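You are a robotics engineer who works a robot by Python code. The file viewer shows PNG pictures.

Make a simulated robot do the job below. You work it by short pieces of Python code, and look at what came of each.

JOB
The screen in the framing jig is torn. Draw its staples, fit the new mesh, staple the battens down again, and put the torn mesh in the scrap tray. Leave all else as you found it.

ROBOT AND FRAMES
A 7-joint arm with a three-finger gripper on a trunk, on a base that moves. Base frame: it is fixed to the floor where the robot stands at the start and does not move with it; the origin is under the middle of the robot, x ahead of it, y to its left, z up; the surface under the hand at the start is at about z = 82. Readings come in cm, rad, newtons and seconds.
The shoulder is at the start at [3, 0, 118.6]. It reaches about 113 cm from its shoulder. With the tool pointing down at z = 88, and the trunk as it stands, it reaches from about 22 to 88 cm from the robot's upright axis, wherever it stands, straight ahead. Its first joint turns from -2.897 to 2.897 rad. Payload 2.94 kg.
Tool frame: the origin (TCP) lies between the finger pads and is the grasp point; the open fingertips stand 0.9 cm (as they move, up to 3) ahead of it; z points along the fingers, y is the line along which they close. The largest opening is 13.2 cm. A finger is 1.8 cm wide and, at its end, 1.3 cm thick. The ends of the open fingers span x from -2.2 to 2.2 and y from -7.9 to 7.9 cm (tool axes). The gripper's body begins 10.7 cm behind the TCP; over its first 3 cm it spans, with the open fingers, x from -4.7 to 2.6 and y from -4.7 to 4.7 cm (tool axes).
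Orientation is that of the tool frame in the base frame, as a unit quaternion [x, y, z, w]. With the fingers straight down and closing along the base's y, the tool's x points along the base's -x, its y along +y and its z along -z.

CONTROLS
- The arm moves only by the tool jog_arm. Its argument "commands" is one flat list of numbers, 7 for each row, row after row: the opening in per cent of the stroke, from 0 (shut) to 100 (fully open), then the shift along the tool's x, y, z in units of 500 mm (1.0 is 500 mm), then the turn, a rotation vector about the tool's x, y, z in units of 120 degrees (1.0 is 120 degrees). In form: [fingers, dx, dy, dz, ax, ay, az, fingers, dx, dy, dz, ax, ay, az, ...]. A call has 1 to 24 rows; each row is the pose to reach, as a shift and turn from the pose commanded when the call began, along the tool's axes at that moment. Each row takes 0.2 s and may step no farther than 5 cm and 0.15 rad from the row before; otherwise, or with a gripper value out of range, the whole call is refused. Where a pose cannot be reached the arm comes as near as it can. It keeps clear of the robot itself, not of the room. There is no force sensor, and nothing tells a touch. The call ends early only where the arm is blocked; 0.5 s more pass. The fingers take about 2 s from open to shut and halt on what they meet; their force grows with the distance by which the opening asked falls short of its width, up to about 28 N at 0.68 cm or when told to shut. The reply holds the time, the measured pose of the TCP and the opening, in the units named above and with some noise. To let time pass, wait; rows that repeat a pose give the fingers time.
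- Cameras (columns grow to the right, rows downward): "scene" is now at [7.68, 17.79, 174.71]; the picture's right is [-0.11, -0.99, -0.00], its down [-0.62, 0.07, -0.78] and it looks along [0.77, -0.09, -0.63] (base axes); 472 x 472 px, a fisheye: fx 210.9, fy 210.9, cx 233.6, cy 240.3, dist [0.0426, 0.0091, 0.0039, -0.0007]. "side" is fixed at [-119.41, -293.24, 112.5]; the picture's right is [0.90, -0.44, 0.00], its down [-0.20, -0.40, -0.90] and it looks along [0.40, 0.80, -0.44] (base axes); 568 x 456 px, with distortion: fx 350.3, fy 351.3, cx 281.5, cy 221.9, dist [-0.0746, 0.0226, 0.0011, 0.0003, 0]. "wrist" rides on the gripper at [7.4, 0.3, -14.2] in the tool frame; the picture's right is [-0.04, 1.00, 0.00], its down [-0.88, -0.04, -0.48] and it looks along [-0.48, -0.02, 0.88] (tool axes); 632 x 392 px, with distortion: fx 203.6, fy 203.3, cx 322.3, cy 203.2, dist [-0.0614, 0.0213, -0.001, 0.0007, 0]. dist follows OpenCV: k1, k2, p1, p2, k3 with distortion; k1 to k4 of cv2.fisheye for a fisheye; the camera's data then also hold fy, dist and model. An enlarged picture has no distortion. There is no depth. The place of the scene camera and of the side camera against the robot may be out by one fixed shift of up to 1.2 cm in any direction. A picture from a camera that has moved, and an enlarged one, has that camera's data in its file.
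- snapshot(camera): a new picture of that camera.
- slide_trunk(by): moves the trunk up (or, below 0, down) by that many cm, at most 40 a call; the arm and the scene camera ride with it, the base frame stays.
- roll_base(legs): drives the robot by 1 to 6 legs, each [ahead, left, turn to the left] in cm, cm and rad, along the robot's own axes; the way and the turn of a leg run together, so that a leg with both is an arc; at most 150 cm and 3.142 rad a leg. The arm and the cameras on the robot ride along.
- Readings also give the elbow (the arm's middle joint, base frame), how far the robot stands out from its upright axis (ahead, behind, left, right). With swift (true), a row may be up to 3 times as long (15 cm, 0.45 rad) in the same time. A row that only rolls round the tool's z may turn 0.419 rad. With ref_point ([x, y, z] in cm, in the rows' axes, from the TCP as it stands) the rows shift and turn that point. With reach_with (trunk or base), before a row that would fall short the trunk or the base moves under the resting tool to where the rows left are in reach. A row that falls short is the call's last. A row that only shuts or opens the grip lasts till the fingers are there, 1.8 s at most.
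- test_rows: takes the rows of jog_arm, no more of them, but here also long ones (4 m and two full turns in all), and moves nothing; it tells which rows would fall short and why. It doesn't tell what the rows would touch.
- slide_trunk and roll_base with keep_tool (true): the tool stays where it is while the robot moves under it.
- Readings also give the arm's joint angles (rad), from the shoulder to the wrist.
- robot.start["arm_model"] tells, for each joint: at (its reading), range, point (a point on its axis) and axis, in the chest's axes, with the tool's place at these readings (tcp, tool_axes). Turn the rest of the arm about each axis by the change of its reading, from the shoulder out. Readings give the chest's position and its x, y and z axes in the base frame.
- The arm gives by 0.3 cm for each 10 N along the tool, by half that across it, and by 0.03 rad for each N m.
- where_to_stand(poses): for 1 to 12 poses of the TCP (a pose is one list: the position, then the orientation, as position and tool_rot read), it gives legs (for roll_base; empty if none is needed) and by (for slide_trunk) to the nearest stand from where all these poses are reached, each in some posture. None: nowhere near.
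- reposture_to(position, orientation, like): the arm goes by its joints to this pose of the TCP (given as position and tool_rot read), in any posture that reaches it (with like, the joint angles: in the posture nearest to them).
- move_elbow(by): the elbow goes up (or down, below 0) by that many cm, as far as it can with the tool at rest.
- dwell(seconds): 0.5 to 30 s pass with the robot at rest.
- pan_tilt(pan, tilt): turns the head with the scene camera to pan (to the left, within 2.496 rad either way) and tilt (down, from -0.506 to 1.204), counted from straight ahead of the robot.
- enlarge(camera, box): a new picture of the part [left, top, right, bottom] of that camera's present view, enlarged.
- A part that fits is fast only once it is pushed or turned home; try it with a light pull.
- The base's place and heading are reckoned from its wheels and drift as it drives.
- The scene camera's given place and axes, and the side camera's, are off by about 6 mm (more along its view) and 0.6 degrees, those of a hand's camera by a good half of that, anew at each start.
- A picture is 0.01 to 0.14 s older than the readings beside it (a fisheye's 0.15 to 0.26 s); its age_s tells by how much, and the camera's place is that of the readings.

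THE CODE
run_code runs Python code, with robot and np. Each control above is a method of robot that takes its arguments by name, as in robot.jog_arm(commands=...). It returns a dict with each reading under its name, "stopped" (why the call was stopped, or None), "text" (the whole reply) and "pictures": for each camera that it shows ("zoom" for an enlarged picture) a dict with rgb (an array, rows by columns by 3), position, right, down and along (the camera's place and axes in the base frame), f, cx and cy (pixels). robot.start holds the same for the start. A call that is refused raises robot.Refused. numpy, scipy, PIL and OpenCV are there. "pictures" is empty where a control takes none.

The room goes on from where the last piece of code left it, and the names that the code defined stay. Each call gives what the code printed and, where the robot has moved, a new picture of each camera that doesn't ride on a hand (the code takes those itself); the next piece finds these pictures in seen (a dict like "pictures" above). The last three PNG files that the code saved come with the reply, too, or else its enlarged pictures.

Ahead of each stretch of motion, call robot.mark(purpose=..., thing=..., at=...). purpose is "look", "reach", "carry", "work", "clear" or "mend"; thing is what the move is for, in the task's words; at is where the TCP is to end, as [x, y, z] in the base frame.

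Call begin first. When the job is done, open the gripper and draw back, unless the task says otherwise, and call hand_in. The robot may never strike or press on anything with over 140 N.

Request:
begin()

```text
The code runs in /workdir/runs/start0.
clock: 0.0
position: [55.08, -20.84, 105.14]
tool_rot: [0.0, 1.0, 0.0, -0.001]
gripper_width: 13.2
joint angles: [0.382, 0.251, 0.354, 1.684, 0.002, 0.85, -0.382]
elbow: [23.08, -8.2, 156.38]
trunk travel left (down, up): [-25.0, 29.0]
robot x, y, heading: [-0.03, 0.1, 0.005]
stands out: [61.4, 27.0, 27.2, 29.6]
chest position: [0.47, -0.14, 118.43]
chest axes: [[1.0, 0.0, -0.0043], [0.0, 1.0, 0.0006], [0.0043, -0.0006, 1.0]]
head pan, tilt: [-0.112, 0.675]
at 0 s; pictures: scene, side
```

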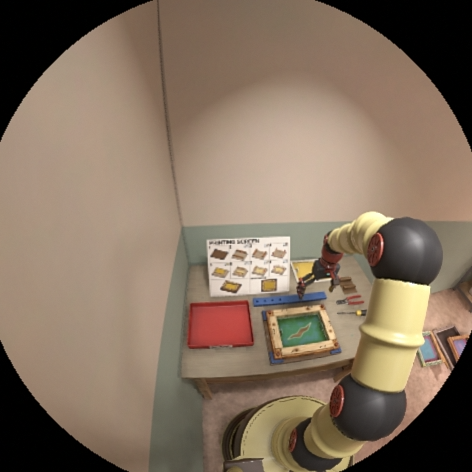

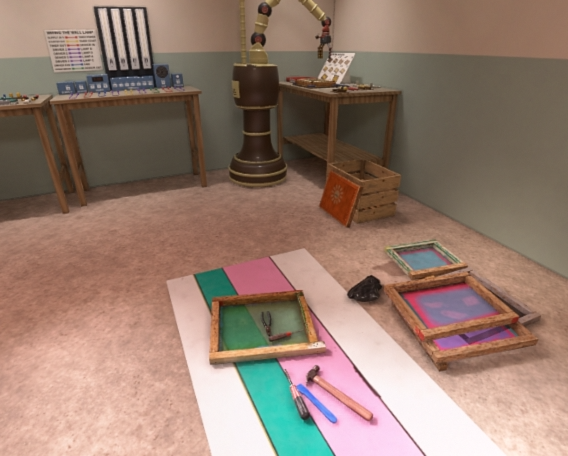

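```python
import numpy as np
from PIL import Image
print(robot.start.keys())
print(robot.start['text'] if 'text' in robot.start else '')
print(robot.start['arm_model'])
r=robot.enlarge(camera='scene', box=[200,228,300,303])
print(r.keys()); print({k:v for k,v in r['pictures']['zoom'].items() if k!='rgb'}, r['pictures']['zoom']['rgb'].shape)
r=robot.enlarge(camera='scene', box=[250,285,350,375])
r=robot.enlarge(camera='scene', box=[285,245,385,335])
```

```text
dict_keys(['stopped', 'text', 'clock', 'position', 'tool_rot', 'gripper_width', 'joint angles', 'elbow', 'trunk travel left (down, up)', 'robot x, y, heading', 'stands out', 'chest position', 'chest axes', 'head pan, tilt', 'pictures', 'arm_model'])
clock: 0.0
position: [55.08, -20.84, 105.14]
tool_rot: [0.0, 1.0, 0.0, -0.001]
gripper_width: 13.2
joint angles: [0.382, 0.251, 0.354, 1.684, 0.002, 0.85, -0.382]
elbow: [23.08, -8.2, 156.38]
trunk travel left (down, up): [-25.0, 29.0]
robot x, y, heading: [-0.03, 0.1, 0.005]
stands out: [61.4, 27.0, 27.2, 29.6]
chest position: [0.47, -0.14, 118.43]
chest axes: [[1.0, 0.0, -0.0043], [0.0, 1.0, 0.0006], [0.0043, -0.0006, 1.0]]
head pan, tilt: [-0.112, 0.675]
{'at': [0.38205, 0.25203, 0.3536, 1.68372, 0.00157, 0.84928, -0.3831], 'range': [[-2.86234, 2.86234], [-1.46608, 2.05949], [-0.45379, 1.65806], [0.03491, 2.56563], [-2.86234, 2.86234], [-2.00713, 2.00713], [-3.00197, 3.00197]], 'point': [[2.56, 0.06, -17.68], [2.49, 0.07, 0.12], [7.57, -2.0, 21.8], [22.48, -8.01, 37.88], [34.27, -12.74, 32.37], [53.95, -20.63, 13.98], [54.01, -20.63, 6.98]], 'axis': [[0.0043, -0.0006, -1.0], [0.3728, 0.9279, 0.0011], [0.3728, 0.9279, 0.0011], [0.3728, 0.9279, 0.0011], [0.7013, -0.281, -0.6551], [0.3738, 0.9275, 0.0022], [0.0076, -0.0006, -1.0]], 'slides': [False, False, False, False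, False, False, False], 'tcp': [54.16, -20.65, -12.82], 'tool_axes': [[-1.0, 0.0, -0.0076], [0.0, 1.0, -0.0006], [0.0076, -0.0006, -1.0]]}
dict_keys(['stopped', 'text', '4.50 times; it has an f, cx and cy of its own', 'pictures'])
{'position': array([  7.68,  17.79, 174.71]), 'right': array([-1.111e-01, -9.938e-01, -1.000e-04]), 'down': array([-0.6248,  0.0699, -0.7776]), 'along': array([ 0.7728, -0.0864, -0.6287]), 'f': 948.4, 'cx': 156.2, 'cy': 115.1, 'age_s': 0.201} (472, 472, 3)
at 0 s; pictures: 002_zoom.png, 003_zoom.png, 004_zoom.png
```

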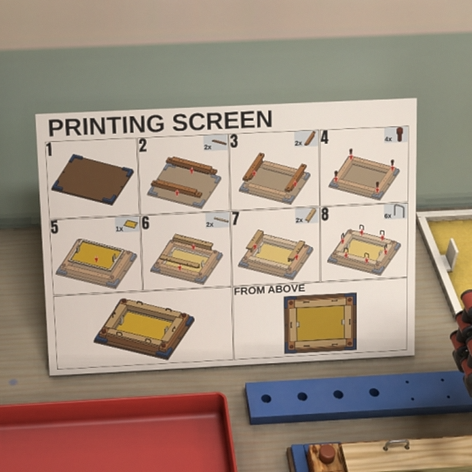

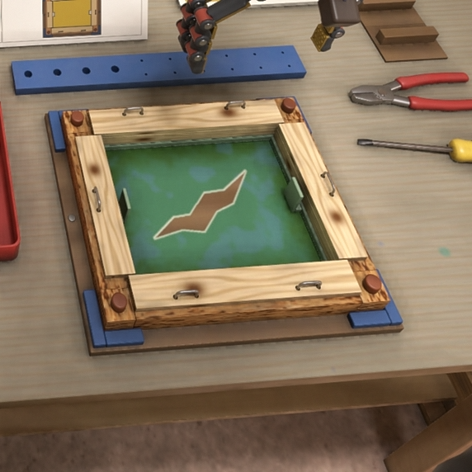

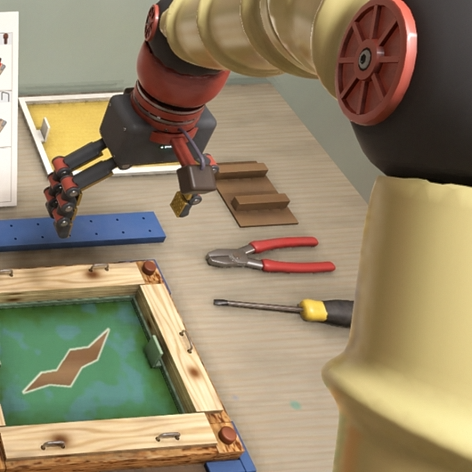

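```python
import cv2
def sv(p,name,scale=1):
    im=Image.fromarray(np.asarray(p['rgb']).astype(np.uint8))
    if scale!=1: im=im.resize((int(im.width*scale),int(im.height*scale)),Image.LANCZOS)
    im.save(name)
def zoom(cam,box,name=None,scale=1):
    p=robot.enlarge(camera=cam,box=list(box))['pictures']['zoom']
    if name: sv(p,name,scale)
    return p
p=zoom('scene',[208,246,252,290],'a.png',2)
p=zoom('scene',[248,243,292,287],'b.png',2)
w=robot.snapshot(camera='wrist')['pictures']['wrist']
sv(w,'c.png',2)
print({k:v for k,v in w.items() if k!='rgb'})
```

```text
{'position': array([ 47.81, -20.28, 119.47]), 'right': array([0.0435, 0.9991, 0.0017]), 'down': array([ 0.8801, -0.0392,  0.4732]), 'along': array([ 0.4728, -0.0191, -0.8809]), 'f': 203.6, 'cx': 322.3, 'cy': 203.2, 'fy': 203.3, 'dist': array([-0.0614,  0.0213, -0.001 ,  0.0007,  0.    ]), 'model': 'radial', 'age_s': 0.023}
at 0 s; pictures: a.png, b.png, c.png
```

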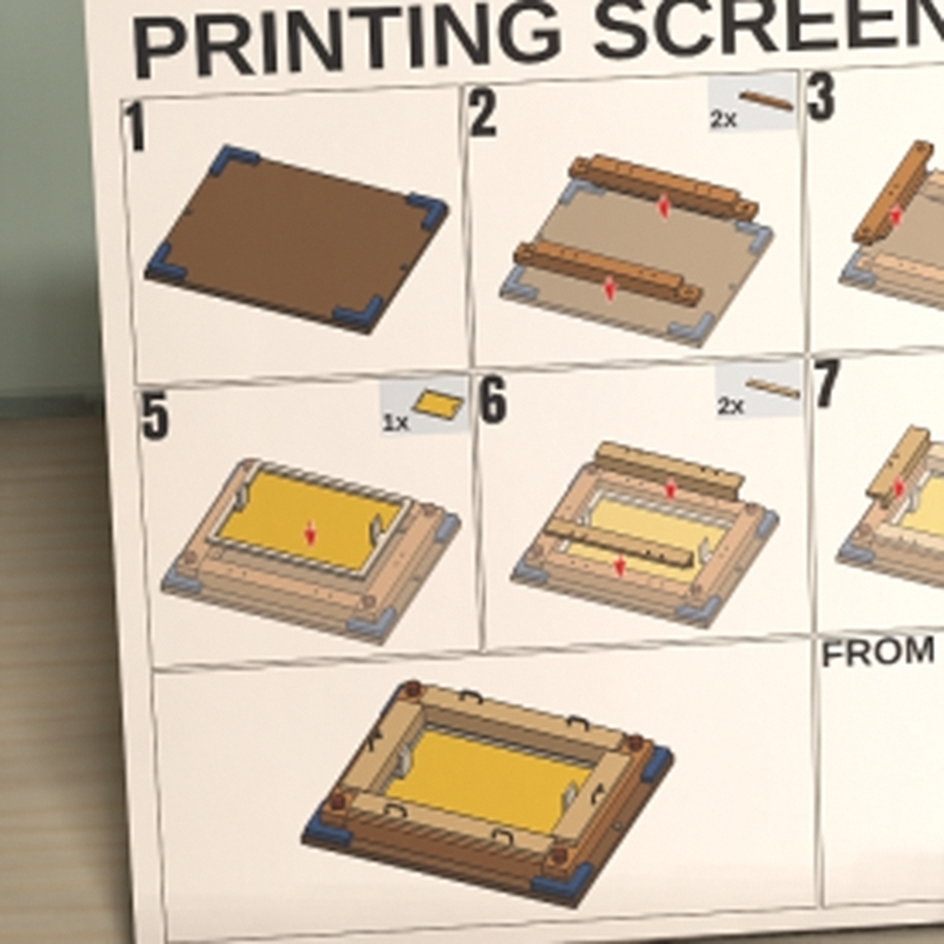

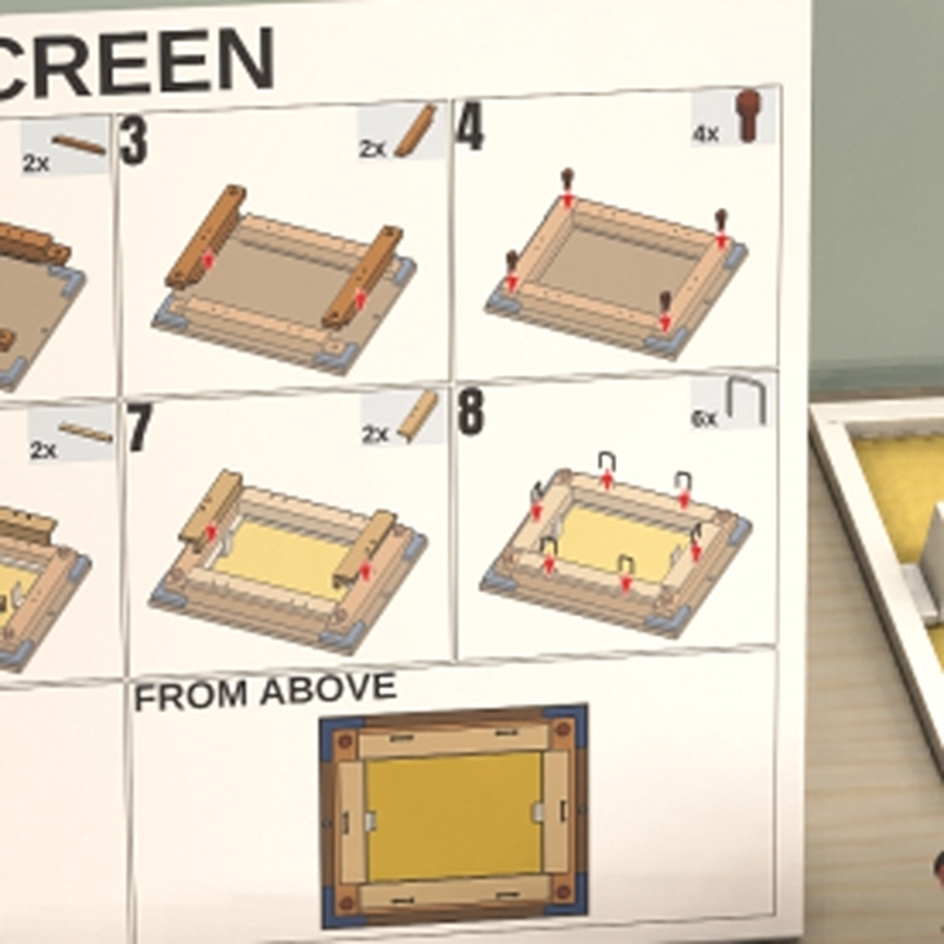

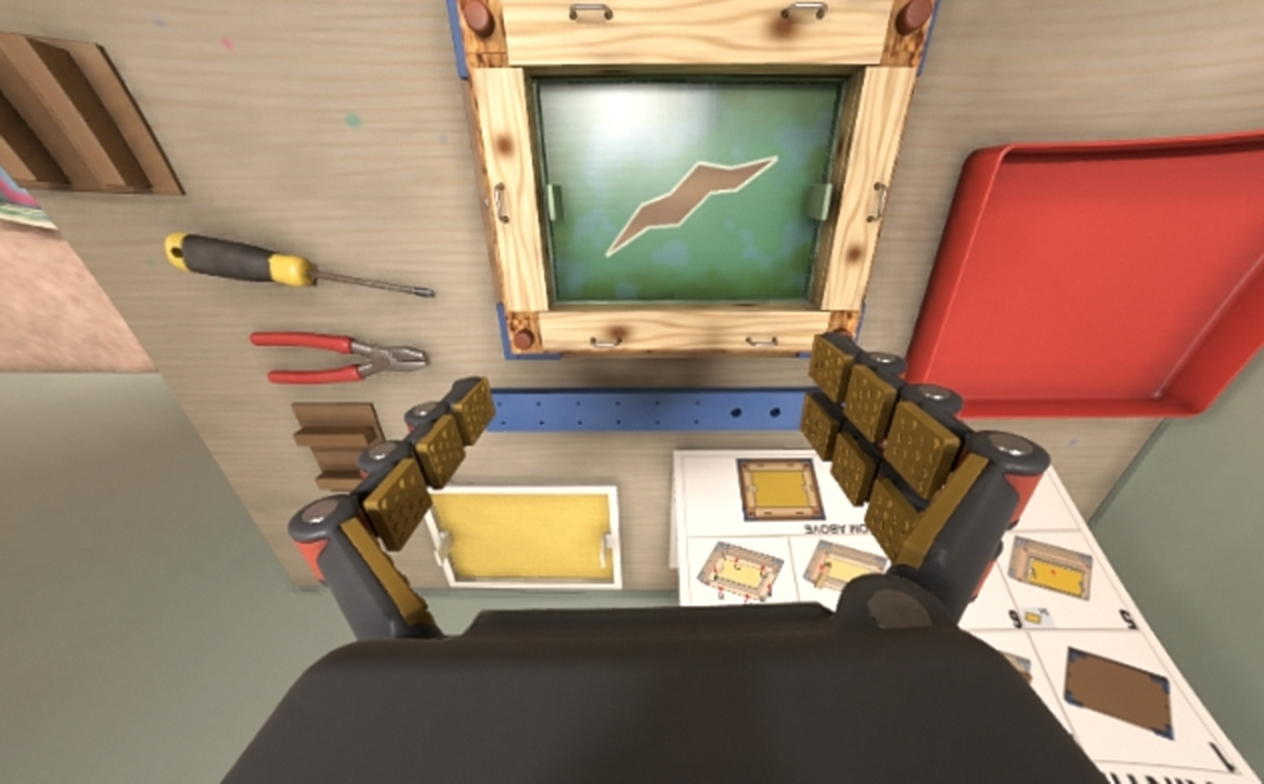

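```python
W0=w
Z={}
Z['w0_jig']=zoom('wrist',[215,0,485,185],'a.png',2)
Z['w0_rack']=zoom('wrist',[225,150,435,250],'b.png',2)
Z['w0_mesh']=zoom('wrist',[130,185,330,310],'c.png',2)
for k,p in Z.items(): print(k,{kk:v for kk,v in p.items() if kk!='rgb'},p['rgb'].shape)
```

```text
w0_jig {'position': array([ 47.81, -20.28, 119.47]), 'right': array([0.0435, 0.9991, 0.0017]), 'down': array([ 0.8801, -0.0392,  0.4732]), 'along': array([ 0.4728, -0.0191, -0.8809]), 'f': 408.5, 'cx': 259.1, 'cy': 425.9, 'age_s': 0.023} (389, 632, 3)
w0_rack {'position': array([ 47.81, -20.28, 119.47]), 'right': array([0.0435, 0.9991, 0.0017]), 'down': array([ 0.8801, -0.0392,  0.4732]), 'along': array([ 0.4728, -0.0191, -0.8809]), 'f': 601.5, 'cx': 292.5, 'cy': 204.0, 'age_s': 0.023} (389, 632, 3)
w0_mesh {'position': array([ 47.81, -20.28, 119.47]), 'right': array([0.0435, 0.9991, 0.0017]), 'down': array([ 0.8801, -0.0392,  0.4732]), 'along': array([ 0.4728, -0.0191, -0.8809]), 'f': 604.2, 'cx': 603.9, 'cy': 55.7, 'age_s': 0.023} (389, 632, 3)
at 0 s; pictures: a.png, b.png, c.png
```

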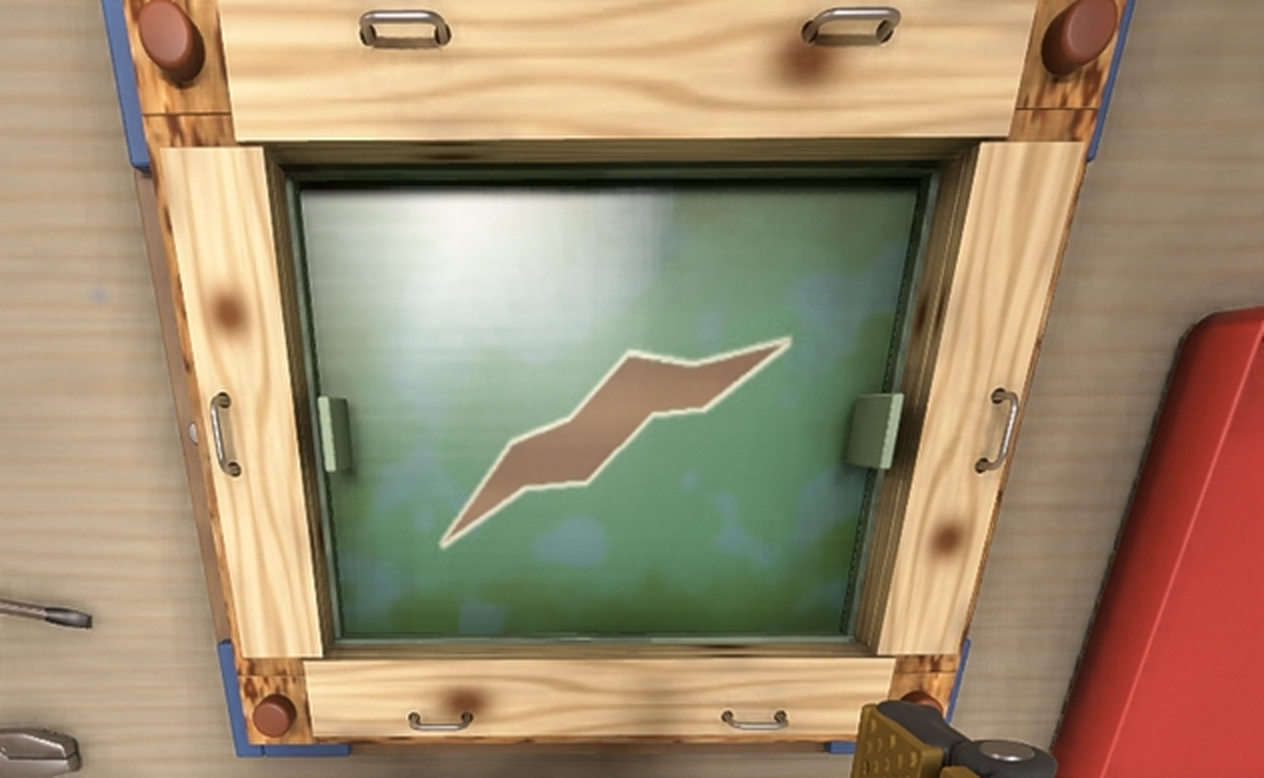

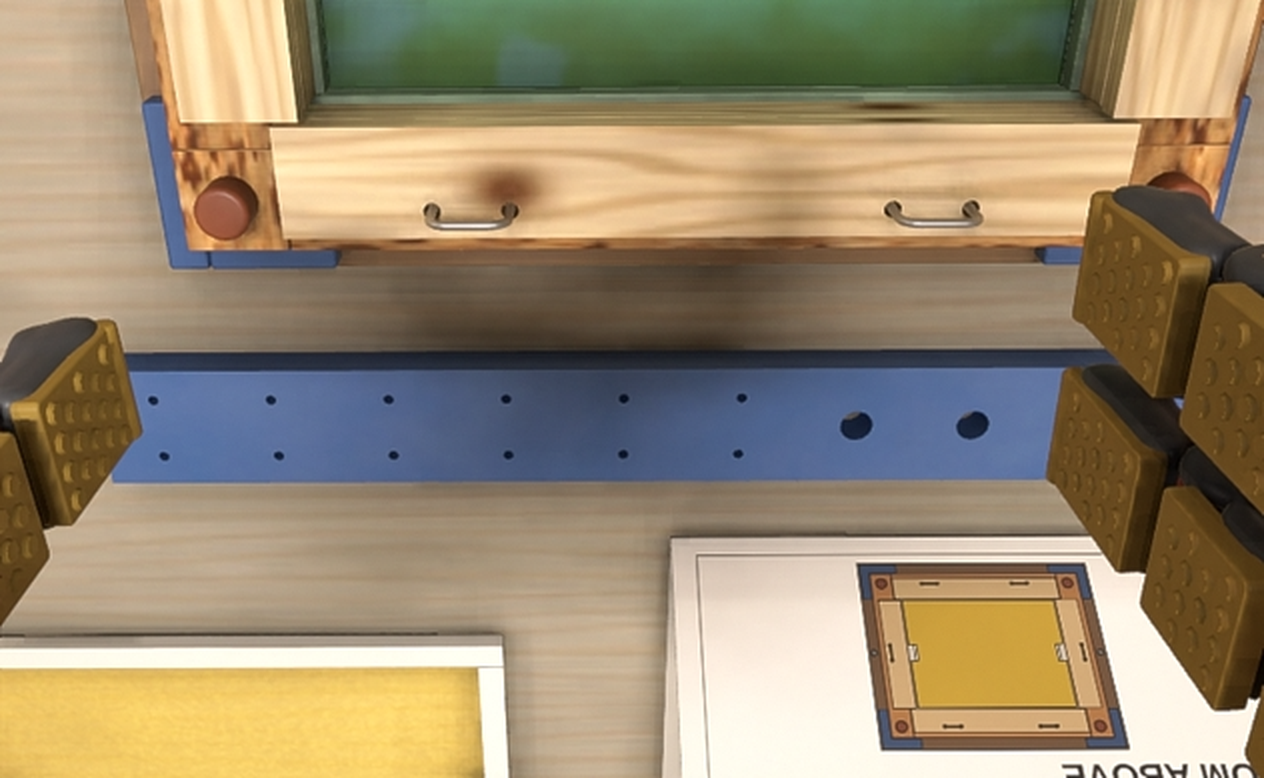

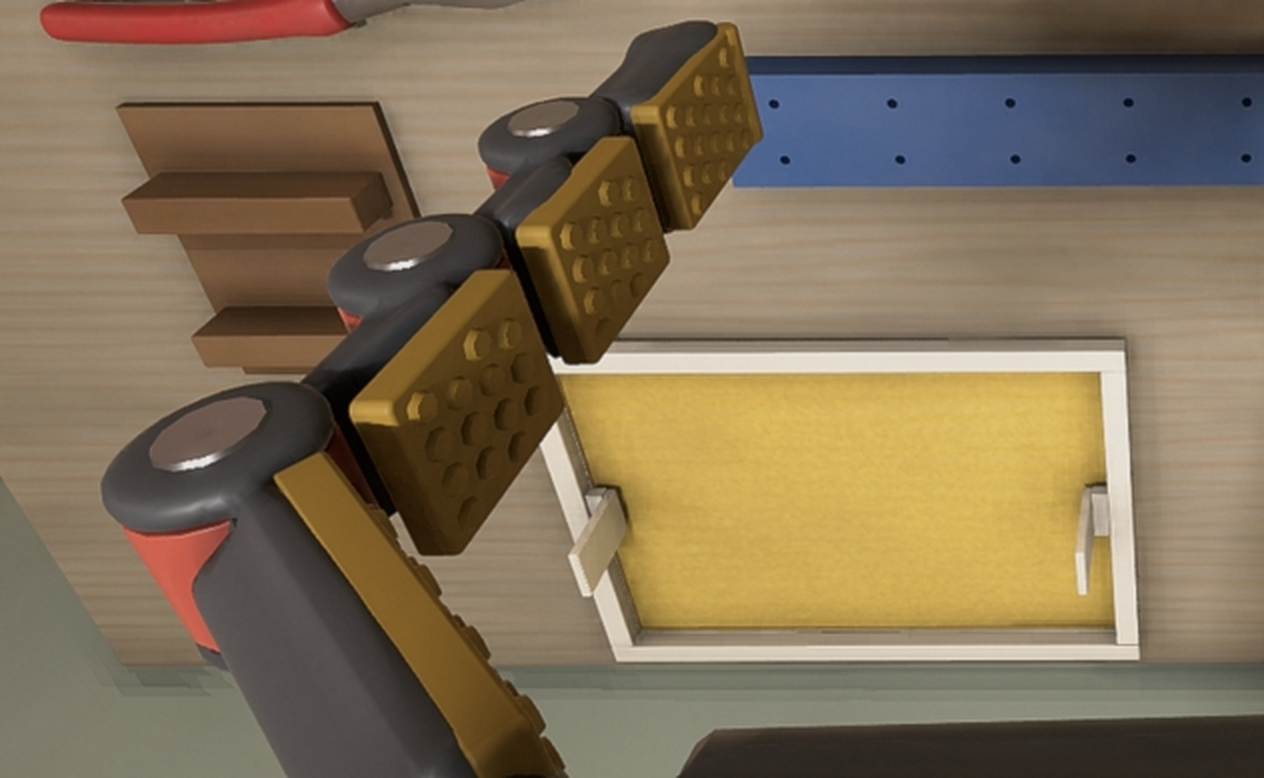

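```python
Z['s0_a']=zoom('scene',[268,318,346,372],'a.png',2)
Z['s0_b']=zoom('scene',[255,290,333,340],'b.png',2)
Z['w0_rest']=zoom('wrist',[0,0,200,130],'c.png',2)
for k,p in Z.items(): print(k,{kk:v for kk,v in p.items() if kk in('f','cx','cy')},p['rgb'].shape)
```

```text
w0_jig {'f': 408.5, 'cx': 259.1, 'cy': 425.9} (389, 632, 3)
w0_rack {'f': 601.5, 'cx': 292.5, 'cy': 204.0} (389, 632, 3)
w0_mesh {'f': 604.2, 'cx': 603.9, 'cy': 55.7} (389, 632, 3)
s0_a {'f': 959.6, 'cx': -164.6, 'cy': -322.6} (472, 472, 3)
s0_b {'f': 1078.5, 'cx': -112.0, 'cy': -186.5} (472, 472, 3)
w0_rest {'f': 571.4, 'cx': 950.5, 'cy': 595.9} (389, 632, 3)
at 0 s; pictures: a.png, b.png, c.png
```

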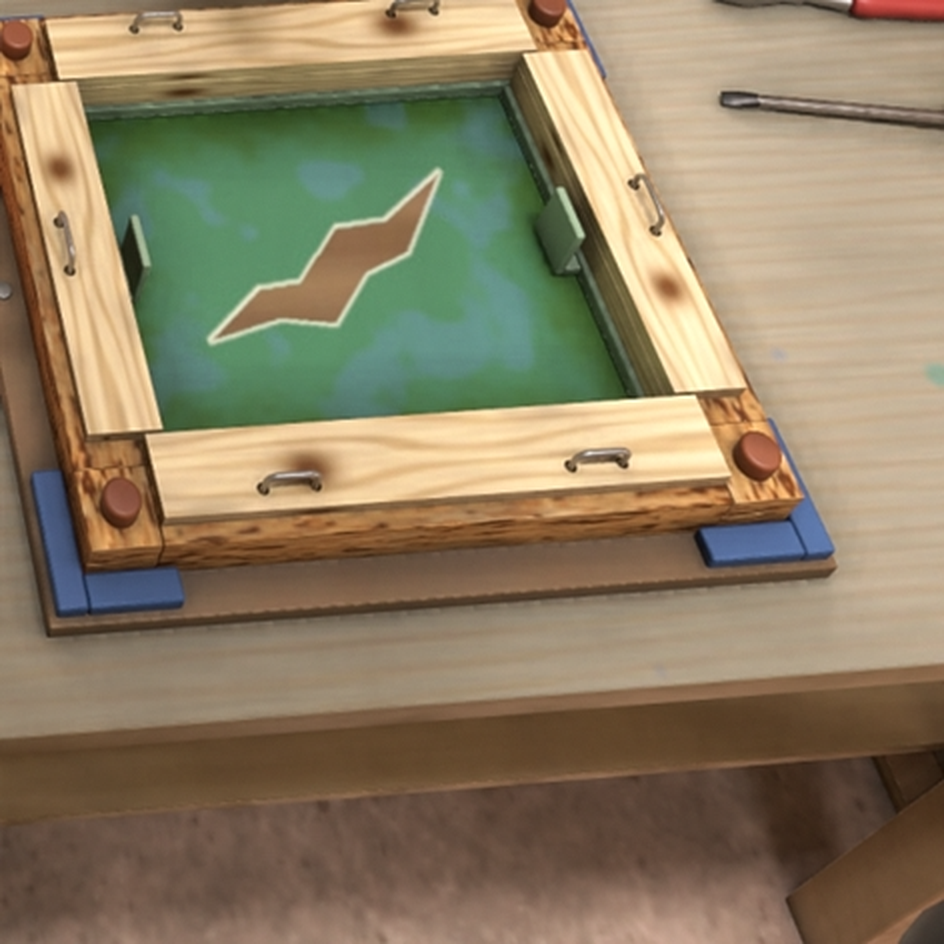

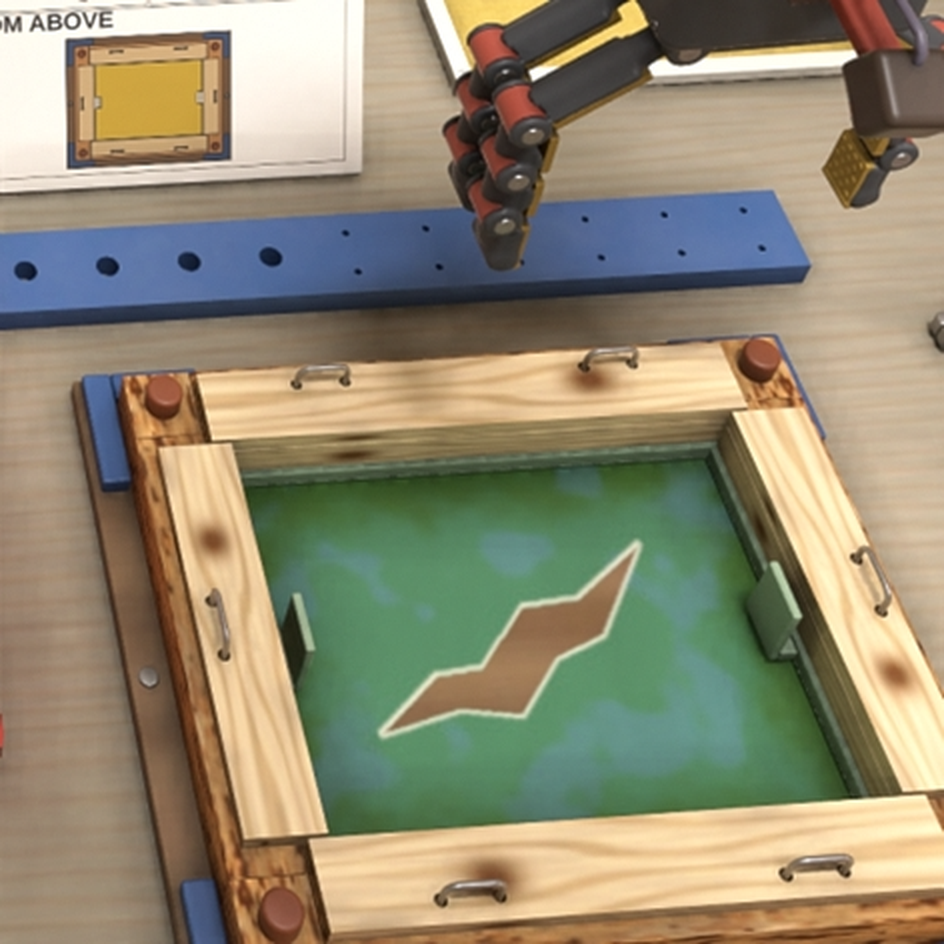

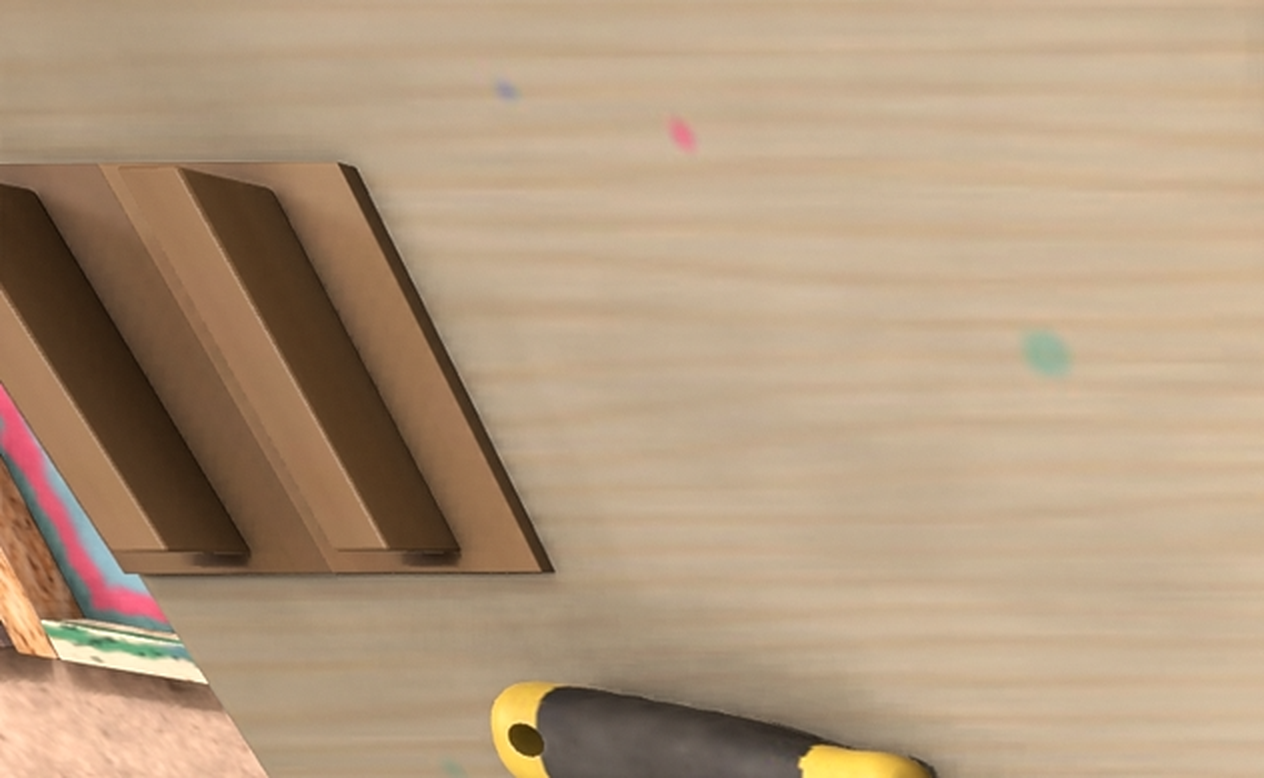

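```python
from scipy.spatial.transform import Rotation as Rot
from scipy.optimize import least_squares
np.set_printoptions(precision=3,suppress=True,linewidth=160)
def camR(p): return np.array([p['right'],p['down'],p['along']],float).T
def ray(p,uv,s=1):
    u,v=(uv[0]+.5)/s-.5,(uv[1]+.5)/s-.5
    if 'dist' in p and p.get('dist') is not None:
        K=np.array([[p['f'],0,p['cx']],[0,p['fy'],p['cy']],[0,0,1.]])
        pt=np.array([[[u,v]]],float)
        if p['model']=='radial': x,y=cv2.undistortPoints(pt,K,np.array(p['dist'],float))[0,0]
        else: x,y=cv2.fisheye.undistortPoints(pt,K,np.array(p['dist'],float))[0,0]
    else: x,y=(u-p['cx'])/p['f'],(v-p['cy'])/p['f']
    d=camR(p)@np.array([x,y,1.]); return np.array(p['position'],float),d/np.linalg.norm(d)
def onz(p,uv,z,s=1):
    o,d=ray(p,uv,s); return o+d*(z-o[2])/d[2]
def tri(rs):
    A=np.zeros((3,3));b=np.zeros(3)
    for o,d in rs:
        M=np.eye(3)-np.outer(d,d);A+=M;b+=M@o
    x=np.linalg.solve(A,b)
    return x,[float(np.linalg.norm(np.cross(x-o,d))) for o,d in rs]
def proj(p,X):
    c=(np.atleast_2d(X)-p['position'])@camR(p)
    if 'dist' in p and p.get('dist') is not None:
        K=np.array([[p['f'],0,p['cx']],[0,p['fy'],p['cy']],[0,0,1.]])
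        if p['model']=='radial': return cv2.projectPoints(c.reshape(-1,1,3),np.zeros(3),np.zeros(3),K,np.array(p['dist'],float))[0].reshape(-1,2)
        return cv2.fisheye.projectPoints(c.reshape(-1,1,3),np.zeros(3),np.zeros(3),K,np.array(p['dist'],float))[0].reshape(-1,2)
    return np.c_[p['cx']+p['f']*c[:,0]/c[:,2],p['cy']+p['f']*c[:,1]/c[:,2]]
pairs={
'farL_in':(('w0_jig',(895,658)),('s0_b',(211,441))),
'farR_in':(('w0_jig',(304,661)),('s0_b',(747,408))),
'farR_out':(('w0_jig',(314,738)),('s0_b',(720,341))),
'nearL_in':(('w0_jig',(1008,137)),('s0_a',(146,434))),
'nearR_in':(('w0_jig',(236,140)),('s0_a',(695,394))),
'Rb_near_out':(('w0_jig',(161,149)),('s0_a',(746,388))),
'Rb_near_in':(('w0_jig',(263,148)),('s0_a',(674,392))),
'Lb_near_in':(('w0_jig',(980,143)),('s0_a',(162,429))),
'Lb_near_out':(('w0_jig',(1085,143)),('s0_a',(87,435))),
'Lb_far_in':(('w0_jig',(879,653)),('s0_b',(231,443))),
'Lb_far_out':(('w0_jig',(970,653)),('s0_b',(159,448))),
'Rb_far_in':(('w0_jig',(323,657)),('s0_b',(733,412))),
'Rb_far_out':(('w0_jig',(234,657)),('s0_b',(794,407))),
'tearL':(('w0_jig',(790,340)),('s0_b',(381,736))),
'tearR':(('w0_jig',(441,547)),('s0_b',(640,541))),
'peg_h4':(('w0_rack',(856,425)),('s0_b',(270,256))),
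'h1n':(('w0_rack',(742,398)),('s0_b',(358,271))),
'h1f':(('w0_rack',(738,454)),('s0_b',(345,233))),
'h6n':(('w0_rack',(153,400)),('s0_b',(762,248))),
'h6f':(('w0_rack',(164,456)),('s0_b',(743,210))),
'stFL':(('w0_rack',(935,223)),('s0_b',(322,369))),
'stFR':(('w0_rack',(470,226)),('s0_b',(611,351))),
'stNL':(('w0_jig',(858,13)),('s0_a',(290,476))),
'stNR':(('w0_jig',(403,16)),('s0_a',(601,453))),
'stL':(('w0_jig',(1009,432)),('s0_a',(68,240))),
'stR':(('w0_jig',(217,435)),('s0_a',(653,199))),
'tabL_near':(('w0_jig',(899,395)),('s0_b',(310,650))),
'tabR_near':(('w0_jig',(323,398)),('s0_b',(798,617))),
'tabR_far':(('w0_jig',(331,470)),('s0_b',(775,564))),
'green':(('w0_rest',(1047,353)),('s0_a',(938,374))),
}
for k,v in pairs.items():
    x,e=tri([ray(Z[n],uv,2) for n,uv in v]); print(k,x,np.round(e,2))
```

```text
farL_in [56.244 -6.447 88.53 ] [0.41 0.41]
farR_in [ 54.919 -29.22   89.333] [0.93 0.93]
farR_out [ 57.224 -28.686  91.15 ] [0.87 0.87]
nearL_in [40.533 -5.699 87.622] [0.78 0.78]
nearR_in [ 39.46  -29.62   86.757] [1.05 1.05]
Rb_near_out [ 39.524 -32.18   86.317] [1.05 1.05]
Rb_near_in [ 39.674 -28.796  86.737] [1.04 1.04]
Lb_near_in [40.648 -6.465 87.557] [0.75 0.75]
Lb_near_out [40.786 -3.262 87.539] [0.73 0.73]
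Lb_far_in [55.94  -7.204 88.773] [0.43 0.43]
Lb_far_out [55.946 -3.977 89.088] [0.49 0.49]
Rb_far_in [ 54.714 -28.421  89.563] [0.94 0.94]
Rb_far_out [ 55.308 -32.264  87.761] [0.68 0.68]
tearL [ 45.286 -10.698  84.327] [0.76 0.76]
tearR [ 51.683 -24.106  85.178] [0.89 0.89]
peg_h4 [ 66.361 -12.549  86.29 ] [0.2 0.2]
h1n [ 64.84  -16.253  86.836] [0.3 0.3]
h1f [ 66.876 -16.316  86.867] [0.23 0.23]
h6n [ 61.287 -32.572  91.609] [0.8 0.8]
h6f [ 61.697 -31.415  93.987] [0.64 0.64]
stFL [ 58.269 -11.842  89.892] [0.39 0.39]
stFR [ 57.022 -23.809  91.483] [0.69 0.69]
stNL [ 37.88  -10.874  88.374] [0.74 0.74]
stNR [ 37.27  -23.871  88.114] [0.97 0.97]
stL [48.443 -4.457 89.073] [0.72 0.72]
stR [ 47.514 -31.598  87.912] [1.06 1.06]
tabL_near [47.279 -7.872 88.124] [0.66 0.66]
tabR_near [ 46.488 -27.71   87.609] [1. 1.]
tabR_far [ 48.658 -27.694  87.917] [1.02 1.02]
green [ 41.008 -45.014  80.17 ] [1.01 1.01]
at 0 s; pictures: none, as the robot has not moved
```

```python
import time
for i in range(3):
    r=robot.snapshot(camera='wrist'); print(r['text']); p=r['pictures']['wrist']; print(p['position'],p['right'],p['along'])
for z in (85.5,86.5):
  print('z',z)
  for k,v in pairs.items():
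    print(k,[onz(Z[n],uv,z,2)[:2] for n,uv in v])
print('table things')
for k,uv in dict(tray_nr=(975,150),tray_fr=(905,412),tray_fl=(1200,412),card_r=(675,450),mesh_nl=(618,487),mesh_fl=(621,588),mesh_fr=(450,588),rest1_nl=(375,404),rest1_nr=(293,404),rest1_fr=(325,492),rest2_fl=(185,194),rest2_nl=(100,43),rest2_fr=(28,188),sd_tip=(432,292),sd_end=(168,250),pl_tip=(428,358),pl_end=(252,338),tab_corner=(292,588),tab_edge=(155,372)).items():
    print(k,onz(W0,uv,82,2))
```

```text
taken
[ 47.81 -20.28 119.47] [0.043 0.999 0.002] [ 0.473 -0.019 -0.881]
taken
[ 47.81 -20.28 119.47] [0.043 0.999 0.002] [ 0.473 -0.019 -0.881]
taken
[ 47.81 -20.28 119.47] [0.043 0.999 0.002] [ 0.473 -0.019 -0.881]
z 85.5
farL_in [array([57.513, -4.867]), array([57.489, -7.389])]
farR_in [array([ 56.551, -29.609]), array([ 56.37 , -32.029])]
farR_out [array([ 59.955, -29.743]), array([ 59.792, -32.353])]
nearL_in [array([40.679, -4.175]), array([40.672, -6.729])]
nearR_in [array([ 39.684, -28.959]), array([ 39.586, -31.393])]
Rb_near_out [array([ 39.802, -31.422]), array([ 39.575, -33.775])]
Rb_near_in [array([ 39.919, -28.131]), array([ 39.769, -30.512])]
Lb_near_in [array([40.79 , -5.041]), array([40.793, -7.485])]
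Lb_near_out [array([40.936, -1.658]), array([40.918, -4.16 ])]
Lb_far_in [array([57.271, -5.572]), array([57.295, -8.254])]
Lb_far_out [array([57.439, -1.771]), array([57.416, -4.987])]
Rb_far_in [array([ 56.418, -28.788]), array([ 56.25 , -31.306])]
Rb_far_out [array([ 56.255, -32.503]), array([ 56.18 , -34.175])]
tearL [array([ 45.945, -10.547]), array([ 44.165, -10.75 ])]
tearR [array([ 52.299, -23.474]), array([ 50.859, -24.544])]
peg_h4 [array([ 67.035, -12.312]), array([ 66.645, -12.813])]
h1n [array([ 65.884, -16.01 ]), array([ 65.355, -16.772])]
h1f [array([ 67.953, -16.104]), array([ 67.517, -16.83 ])]
h6n [array([ 65.122, -34.792]), array([ 64.434, -36.666])]
h6f [array([ 67.193, -34.875]), array([ 66.636, -36.755])]
stFL [array([ 60.271, -10.403]), array([ 60.439, -13.442])]
stFR [array([ 59.757, -24.169]), array([ 59.853, -27.081])]
stNL [array([37.535, -9.438]), array([ 38.34, -12.36])]
stNR [array([ 37.007, -23.277]), array([ 37.731, -26.074])]
stL [array([49.205, -2.116]), array([49.414, -5.67 ])]
stR [array([ 48.028, -31.41 ]), array([ 48.241, -34.05 ])]
tabL_near [array([47.823, -6.398]), array([47.855, -8.961])]
tabR_near [array([ 47.008, -27.304]), array([ 46.929, -29.734])]
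tabR_far [array([ 49.38 , -27.374]), array([ 49.232, -29.854])]
green [array([ 42.117, -40.649]), array([ 39.186, -42.615])]
z 86.5
farL_in [array([57.227, -5.321]), array([56.931, -7.107])]
farR_in [array([ 56.294, -29.335]), array([ 55.824, -31.47 ])]
farR_out [array([ 59.598, -29.464]), array([ 59.207, -31.791])]
nearL_in [array([40.888, -4.649]), array([40.302, -6.454])]
nearR_in [array([ 39.923, -28.704]), array([ 39.228, -30.841])]
Rb_near_out [array([ 40.038, -31.094]), array([ 39.217, -33.197])]
Rb_near_in [array([ 40.151, -27.9  ]), array([ 39.41 , -29.971])]
Lb_near_in [array([40.997, -5.489]), array([40.422, -7.202])]
Lb_near_out [array([41.139, -2.206]), array([40.545, -3.914])]
Lb_far_in [array([56.993, -6.005]), array([56.739, -7.962])]
Lb_far_out [array([57.155, -2.316]), array([56.859, -4.731])]
Rb_far_in [array([ 56.165, -28.537]), array([ 55.706, -30.756])]
Rb_far_out [array([ 56.006, -32.143]), array([ 55.636, -33.592])]
tearL [array([ 46.   , -10.833]), array([ 43.756, -10.43 ])]
tearR [array([ 52.166, -23.38 ]), array([ 50.375, -24.069])]
peg_h4 [array([ 66.469, -12.546]), array([ 65.984, -12.47 ])]
h1n [array([ 65.352, -16.136]), array([ 64.708, -16.385])]
h1f [array([ 67.36 , -16.227]), array([ 66.847, -16.442])]
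h6n [array([ 64.612, -34.365]), array([ 63.798, -36.055])]
h6f [array([ 66.622, -34.446]), array([ 65.975, -36.143])]
stFL [array([ 59.904, -10.693]), array([ 59.848, -13.092])]
stFR [array([ 59.405, -24.054]), array([ 59.268, -26.578])]
stNL [array([37.838, -9.757]), array([ 37.996, -12.023])]
stNR [array([ 37.325, -23.189]), array([ 37.395, -25.583])]
stL [array([49.164, -2.651]), array([48.946, -5.407])]
stR [array([ 48.022, -31.083]), array([ 47.787, -33.469])]
tabL_near [array([47.822, -6.806]), array([47.405, -8.661])]
tabR_near [array([ 47.032, -27.097]), array([ 46.489, -29.201])]
tabR_far [array([ 49.334, -27.166]), array([ 48.766, -29.32 ])]
green [array([ 42.284, -40.05 ]), array([ 38.833, -41.938])]
table things
tray_nr [45.65   6.441 82.   ]
tray_fr [69.808  6.816 82.   ]
tray_fl [71.353 39.531 82.   ]
card_r [ 73.499 -18.016  82.   ]
mesh_nl [ 78.446 -24.733  82.   ]
mesh_fl [ 96.511 -25.717  82.   ]
mesh_fr [ 95.895 -50.031  82.   ]
rest1_nl [ 66.314 -49.854  82.   ]
rest1_nr [ 65.918 -59.059  82.   ]
rest1_fr [ 78.041 -60.741  82.   ]
rest2_fl [ 45.878 -58.998  82.   ]
rest2_nl [ 36.899 -58.588  82.   ]
rest2_fr [ 45.441 -70.702  82.   ]
sd_tip [ 55.029 -40.212  82.   ]
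sd_end [ 50.104 -63.196  82.   ]
pl_tip [ 61.438 -42.48   82.   ]
pl_end [ 58.449 -59.844  82.   ]
tab_corner [ 95.6   -73.706  82.   ]
tab_edge [ 61.596 -71.995  82.   ]
at 0 s; pictures: none, as the robot has not moved
```

```python
Z['side0']=zoom('side',[290,25,385,101],'a.png',2)
print({kk:v for kk,v in Z['side0'].items() if kk!='rgb'})
Z['side0b']=zoom('side',[310,70,380,100],'b.png',2)
Z['w0_stR']=zoom('wrist',[215,70,320,135],'c.png',2)
```

```text
{'position': array([-119.41, -293.24,  112.5 ]), 'right': array([ 0.896, -0.444,  0.   ]), 'down': array([-0.196, -0.396, -0.897]), 'along': array([ 0.399,  0.804, -0.442]), 'f': 1970.1, 'cx': -39.7, 'cy': 1137.7, 'age_s': 0.081}
at 0 s; pictures: a.png, b.png, c.png
```

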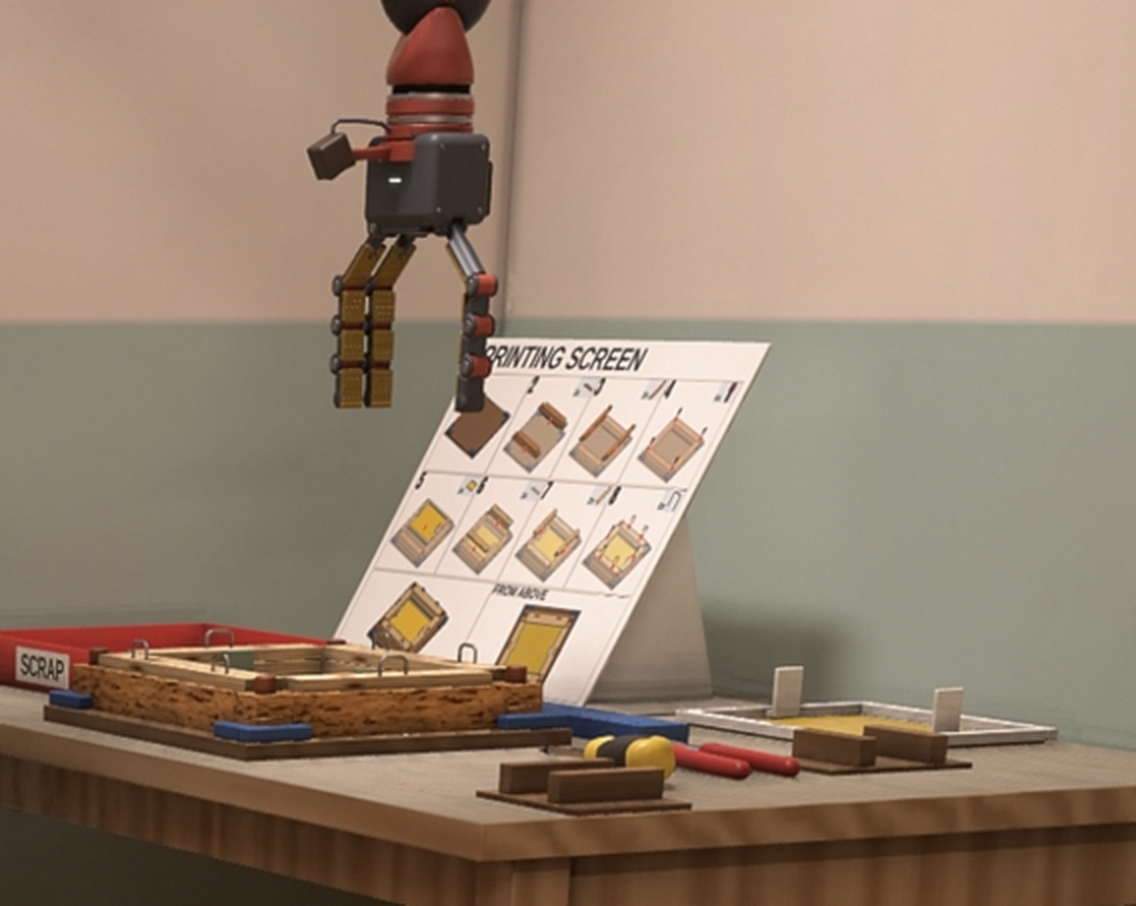

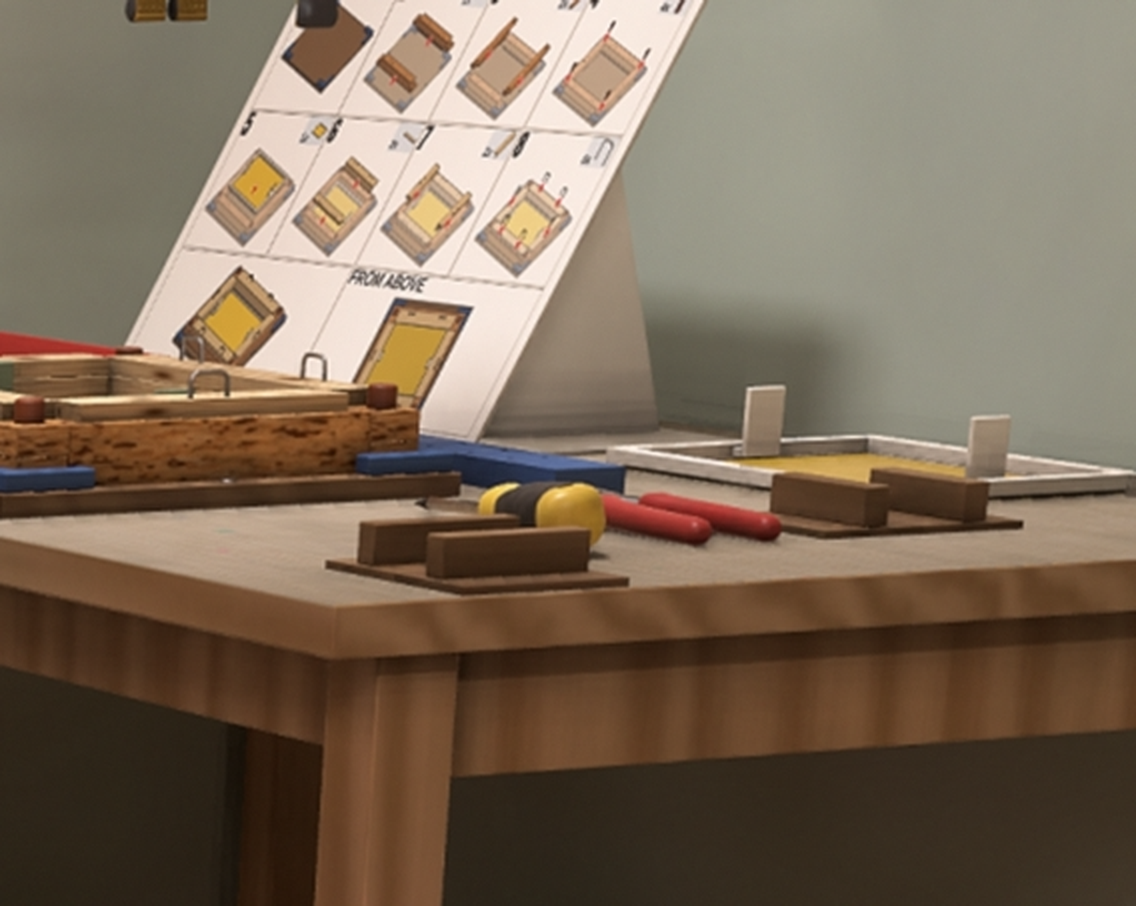

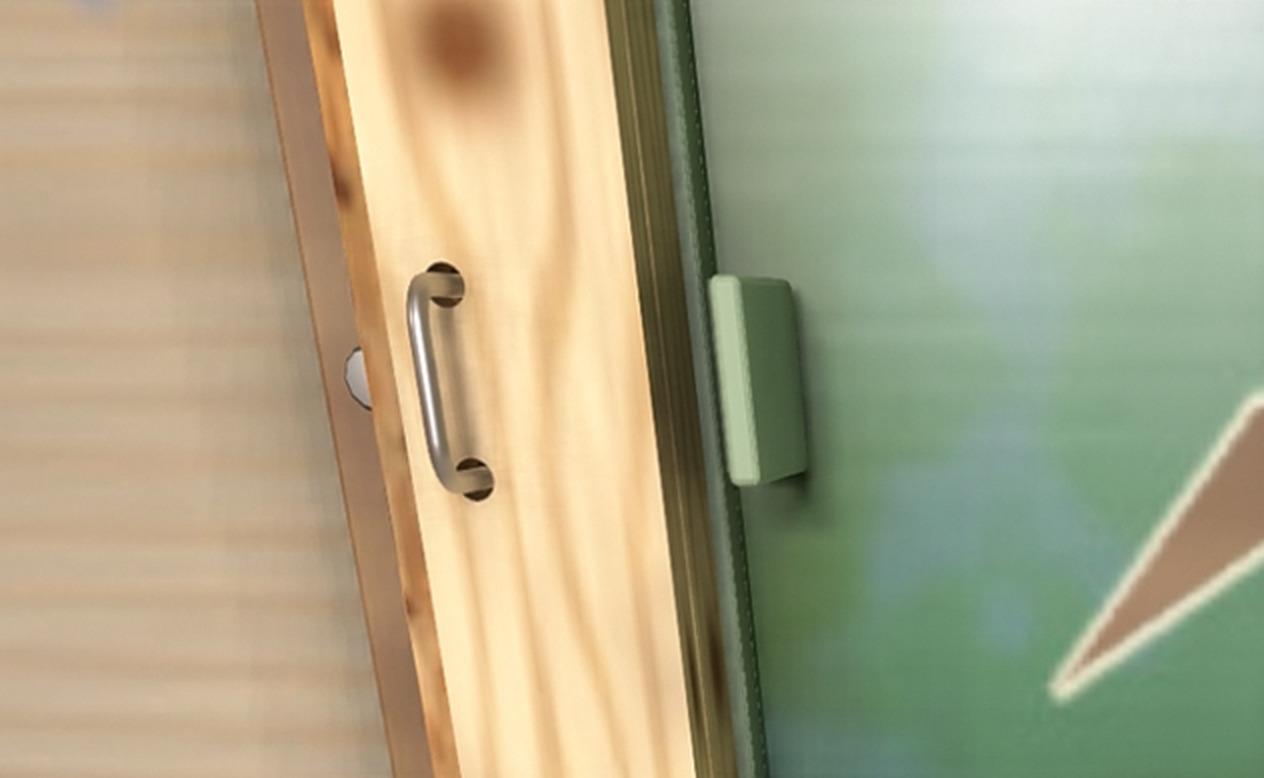

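```python
import pickle
R0=Rot.from_quat([0,1,0,0])
def RY(yaw,lean=0):
    # yaw about base z (deg); lean (deg) about tool y, positive = fingers point ahead (at yaw 0)
    return Rot.from_euler('z',yaw,degrees=True)*Rot.from_euler('y',-lean,degrees=True)*R0
S=dict(p=np.array(robot.start['position'],float),R=Rot.from_quat(robot.start['tool_rot']),g=100.,last=robot.start)
S['R']=R0
def rows_for(poses):
    out=[]
    for p,R,g in poses:
        d=S['R'].inv().apply(np.array(p)-S['p'])/50
        a=(S['R'].inv()*R).as_rotvec()/np.radians(120)
        out+= [float(np.clip(g,0,100))]+[float(x) for x in d]+[float(x) for x in a]
    return out
def report(r):
    p=np.array(r['position']);R=Rot.from_quat(r['tool_rot'])
    print('t',r['clock'],'pos',p,'err',p-S['p'],'roterr(mrad,base)',np.round((R*S['R'].inv()).as_rotvec()*1000,1),'w',r['gripper_width'],'stopped',r['stopped'])
def run(poses):
    r=robot.jog_arm(commands=rows_for(poses))
    S['p']=np.array(poses[-1][0],float);S['R']=poses[-1][1];S['g']=poses[-1][2];S['last']=r
    report(r)
    if r['stopped']: print(r['text'])
    return r
def seg(p0,Ra,g0,p1,Rb,g1,v=4.0,w=0.13,n=None,ease=True):
    p0=np.array(p0,float);p1=np.array(p1,float);rv=(Rb*Ra.inv()).as_rotvec()
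    need=max(np.linalg.norm(p1-p0)/v,np.linalg.norm(rv)/w)
    if n is None: n=max(1,int(np.ceil(need))+(1 if ease and need>1 else 0))
    wts=np.ones(n)
    if ease and n>2: wts[0]=wts[-1]=.5
    s=np.cumsum(wts)/wts.sum()
    return [(p0+(p1-p0)*t,Rot.from_rotvec(rv*t)*Ra,g0+(g1-g0)*t) for t in s]
def go(p,R=None,g=None,**k):
    R=S['R'] if R is None else R; g=S['g'] if g is None else g
    return run(seg(S['p'],S['R'],S['g'],p,R,g,**k))
V={}
def tiles(name,boxes=None):
    r=S['last']
    v=dict(pos=np.array(r['position']),quat=np.array(r['tool_rot']),cmd=S['p'].copy(),cmdR=S['R'],w=r['gripper_width'],joints=r['joint angles'],chest=r['chest position'],chestax=r['chest axes'])
    v['full']=robot.snapshot(camera='wrist')['pictures']['wrist']
    if boxes is None: boxes=[[x,y,x+200,y+124] for y in (0,110) for x in (40,216,392)]+[[216,200,416,324]]
    v['t']=[zoom('wrist',b) for b in boxes]
    V[name]=v; return v
t=time.time(); tiles('v0'); print(time.time()-t)
for p in V['v0']['t']: print(p['f'],p['cx'],p['cy'])
sv(V['v0']['t'][1],'a.png',1)
```

```text
7.763385772705078
603.0 872.7 628.3
599.0 336.1 624.6
603.4 -202.0 627.7
611.1 881.4 291.7
623.7 336.6 292.9
613.2 -211.6 291.5
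616.5 336.4 9.7
at 0 s; pictures: a.png
```

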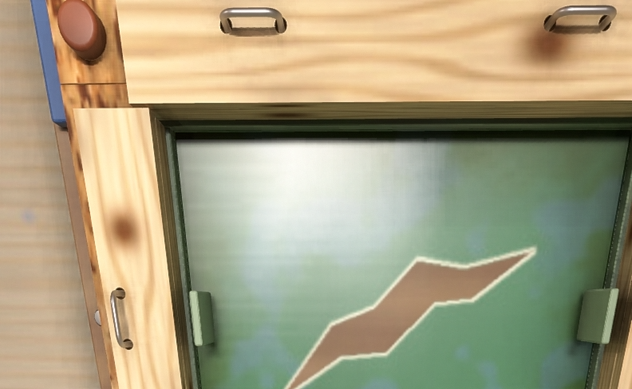

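```python
robot.mark(purpose='reach',thing='staple of the far batten, right',at=[59.4,-24.05,90.0])
r=go([57.3,-22.5,101],RY(44),60)
tiles('v1'); V['v1']['side']=zoom('side',[290,25,385,101])
r=go([59.4,-24.05,96],RY(87.8),20)
tiles('v2'); V['v2']['side']=zoom('side',[290,25,385,101],'c.png',2)
print(r['text'])
sv(V['v1']['full'],'a.png',2); sv(V['v2']['full'],'b.png',2)
```

```text
t 2.0 pos [ 57.3  -22.56 100.95] err [ 0.   -0.06 -0.05] roterr(mrad,base) [1.9 0.7 0.9] w 7.91 stopped None
t 4.5 pos [ 59.24 -23.95  96.11] err [-0.16  0.1   0.11] roterr(mrad,base) [ 0.1  5.7 -1.2] w 2.66 stopped None
clock: 4.5
position: [59.24, -23.95, 96.11]
tool_rot: [-0.693, 0.721, 0.002, -0.002]
gripper_width: 2.66
joint angles: [0.407, 0.45, 0.394, 1.539, 0.002, 0.757, -1.937]
elbow: [30.02, -11.54, 150.42]
joints allow a turn about the tool's z of: [4.887, -1.047]
trunk travel left (down, up): [-25.0, 29.0]
robot x, y, heading: [-0.03, 0.1, 0.005]
stands out: [65.7, 27.0, 27.1, 33.6]
chest position: [0.54, -0.12, 118.59]
chest axes: [[1.0, 0.0, -0.0049], [0.0, 1.0, 0.0009], [0.0049, -0.0009, 1.0]]
head pan, tilt: [-0.112, 0.675]
at 5 s; pictures: scene, side, c.png, a.png, b.png
```

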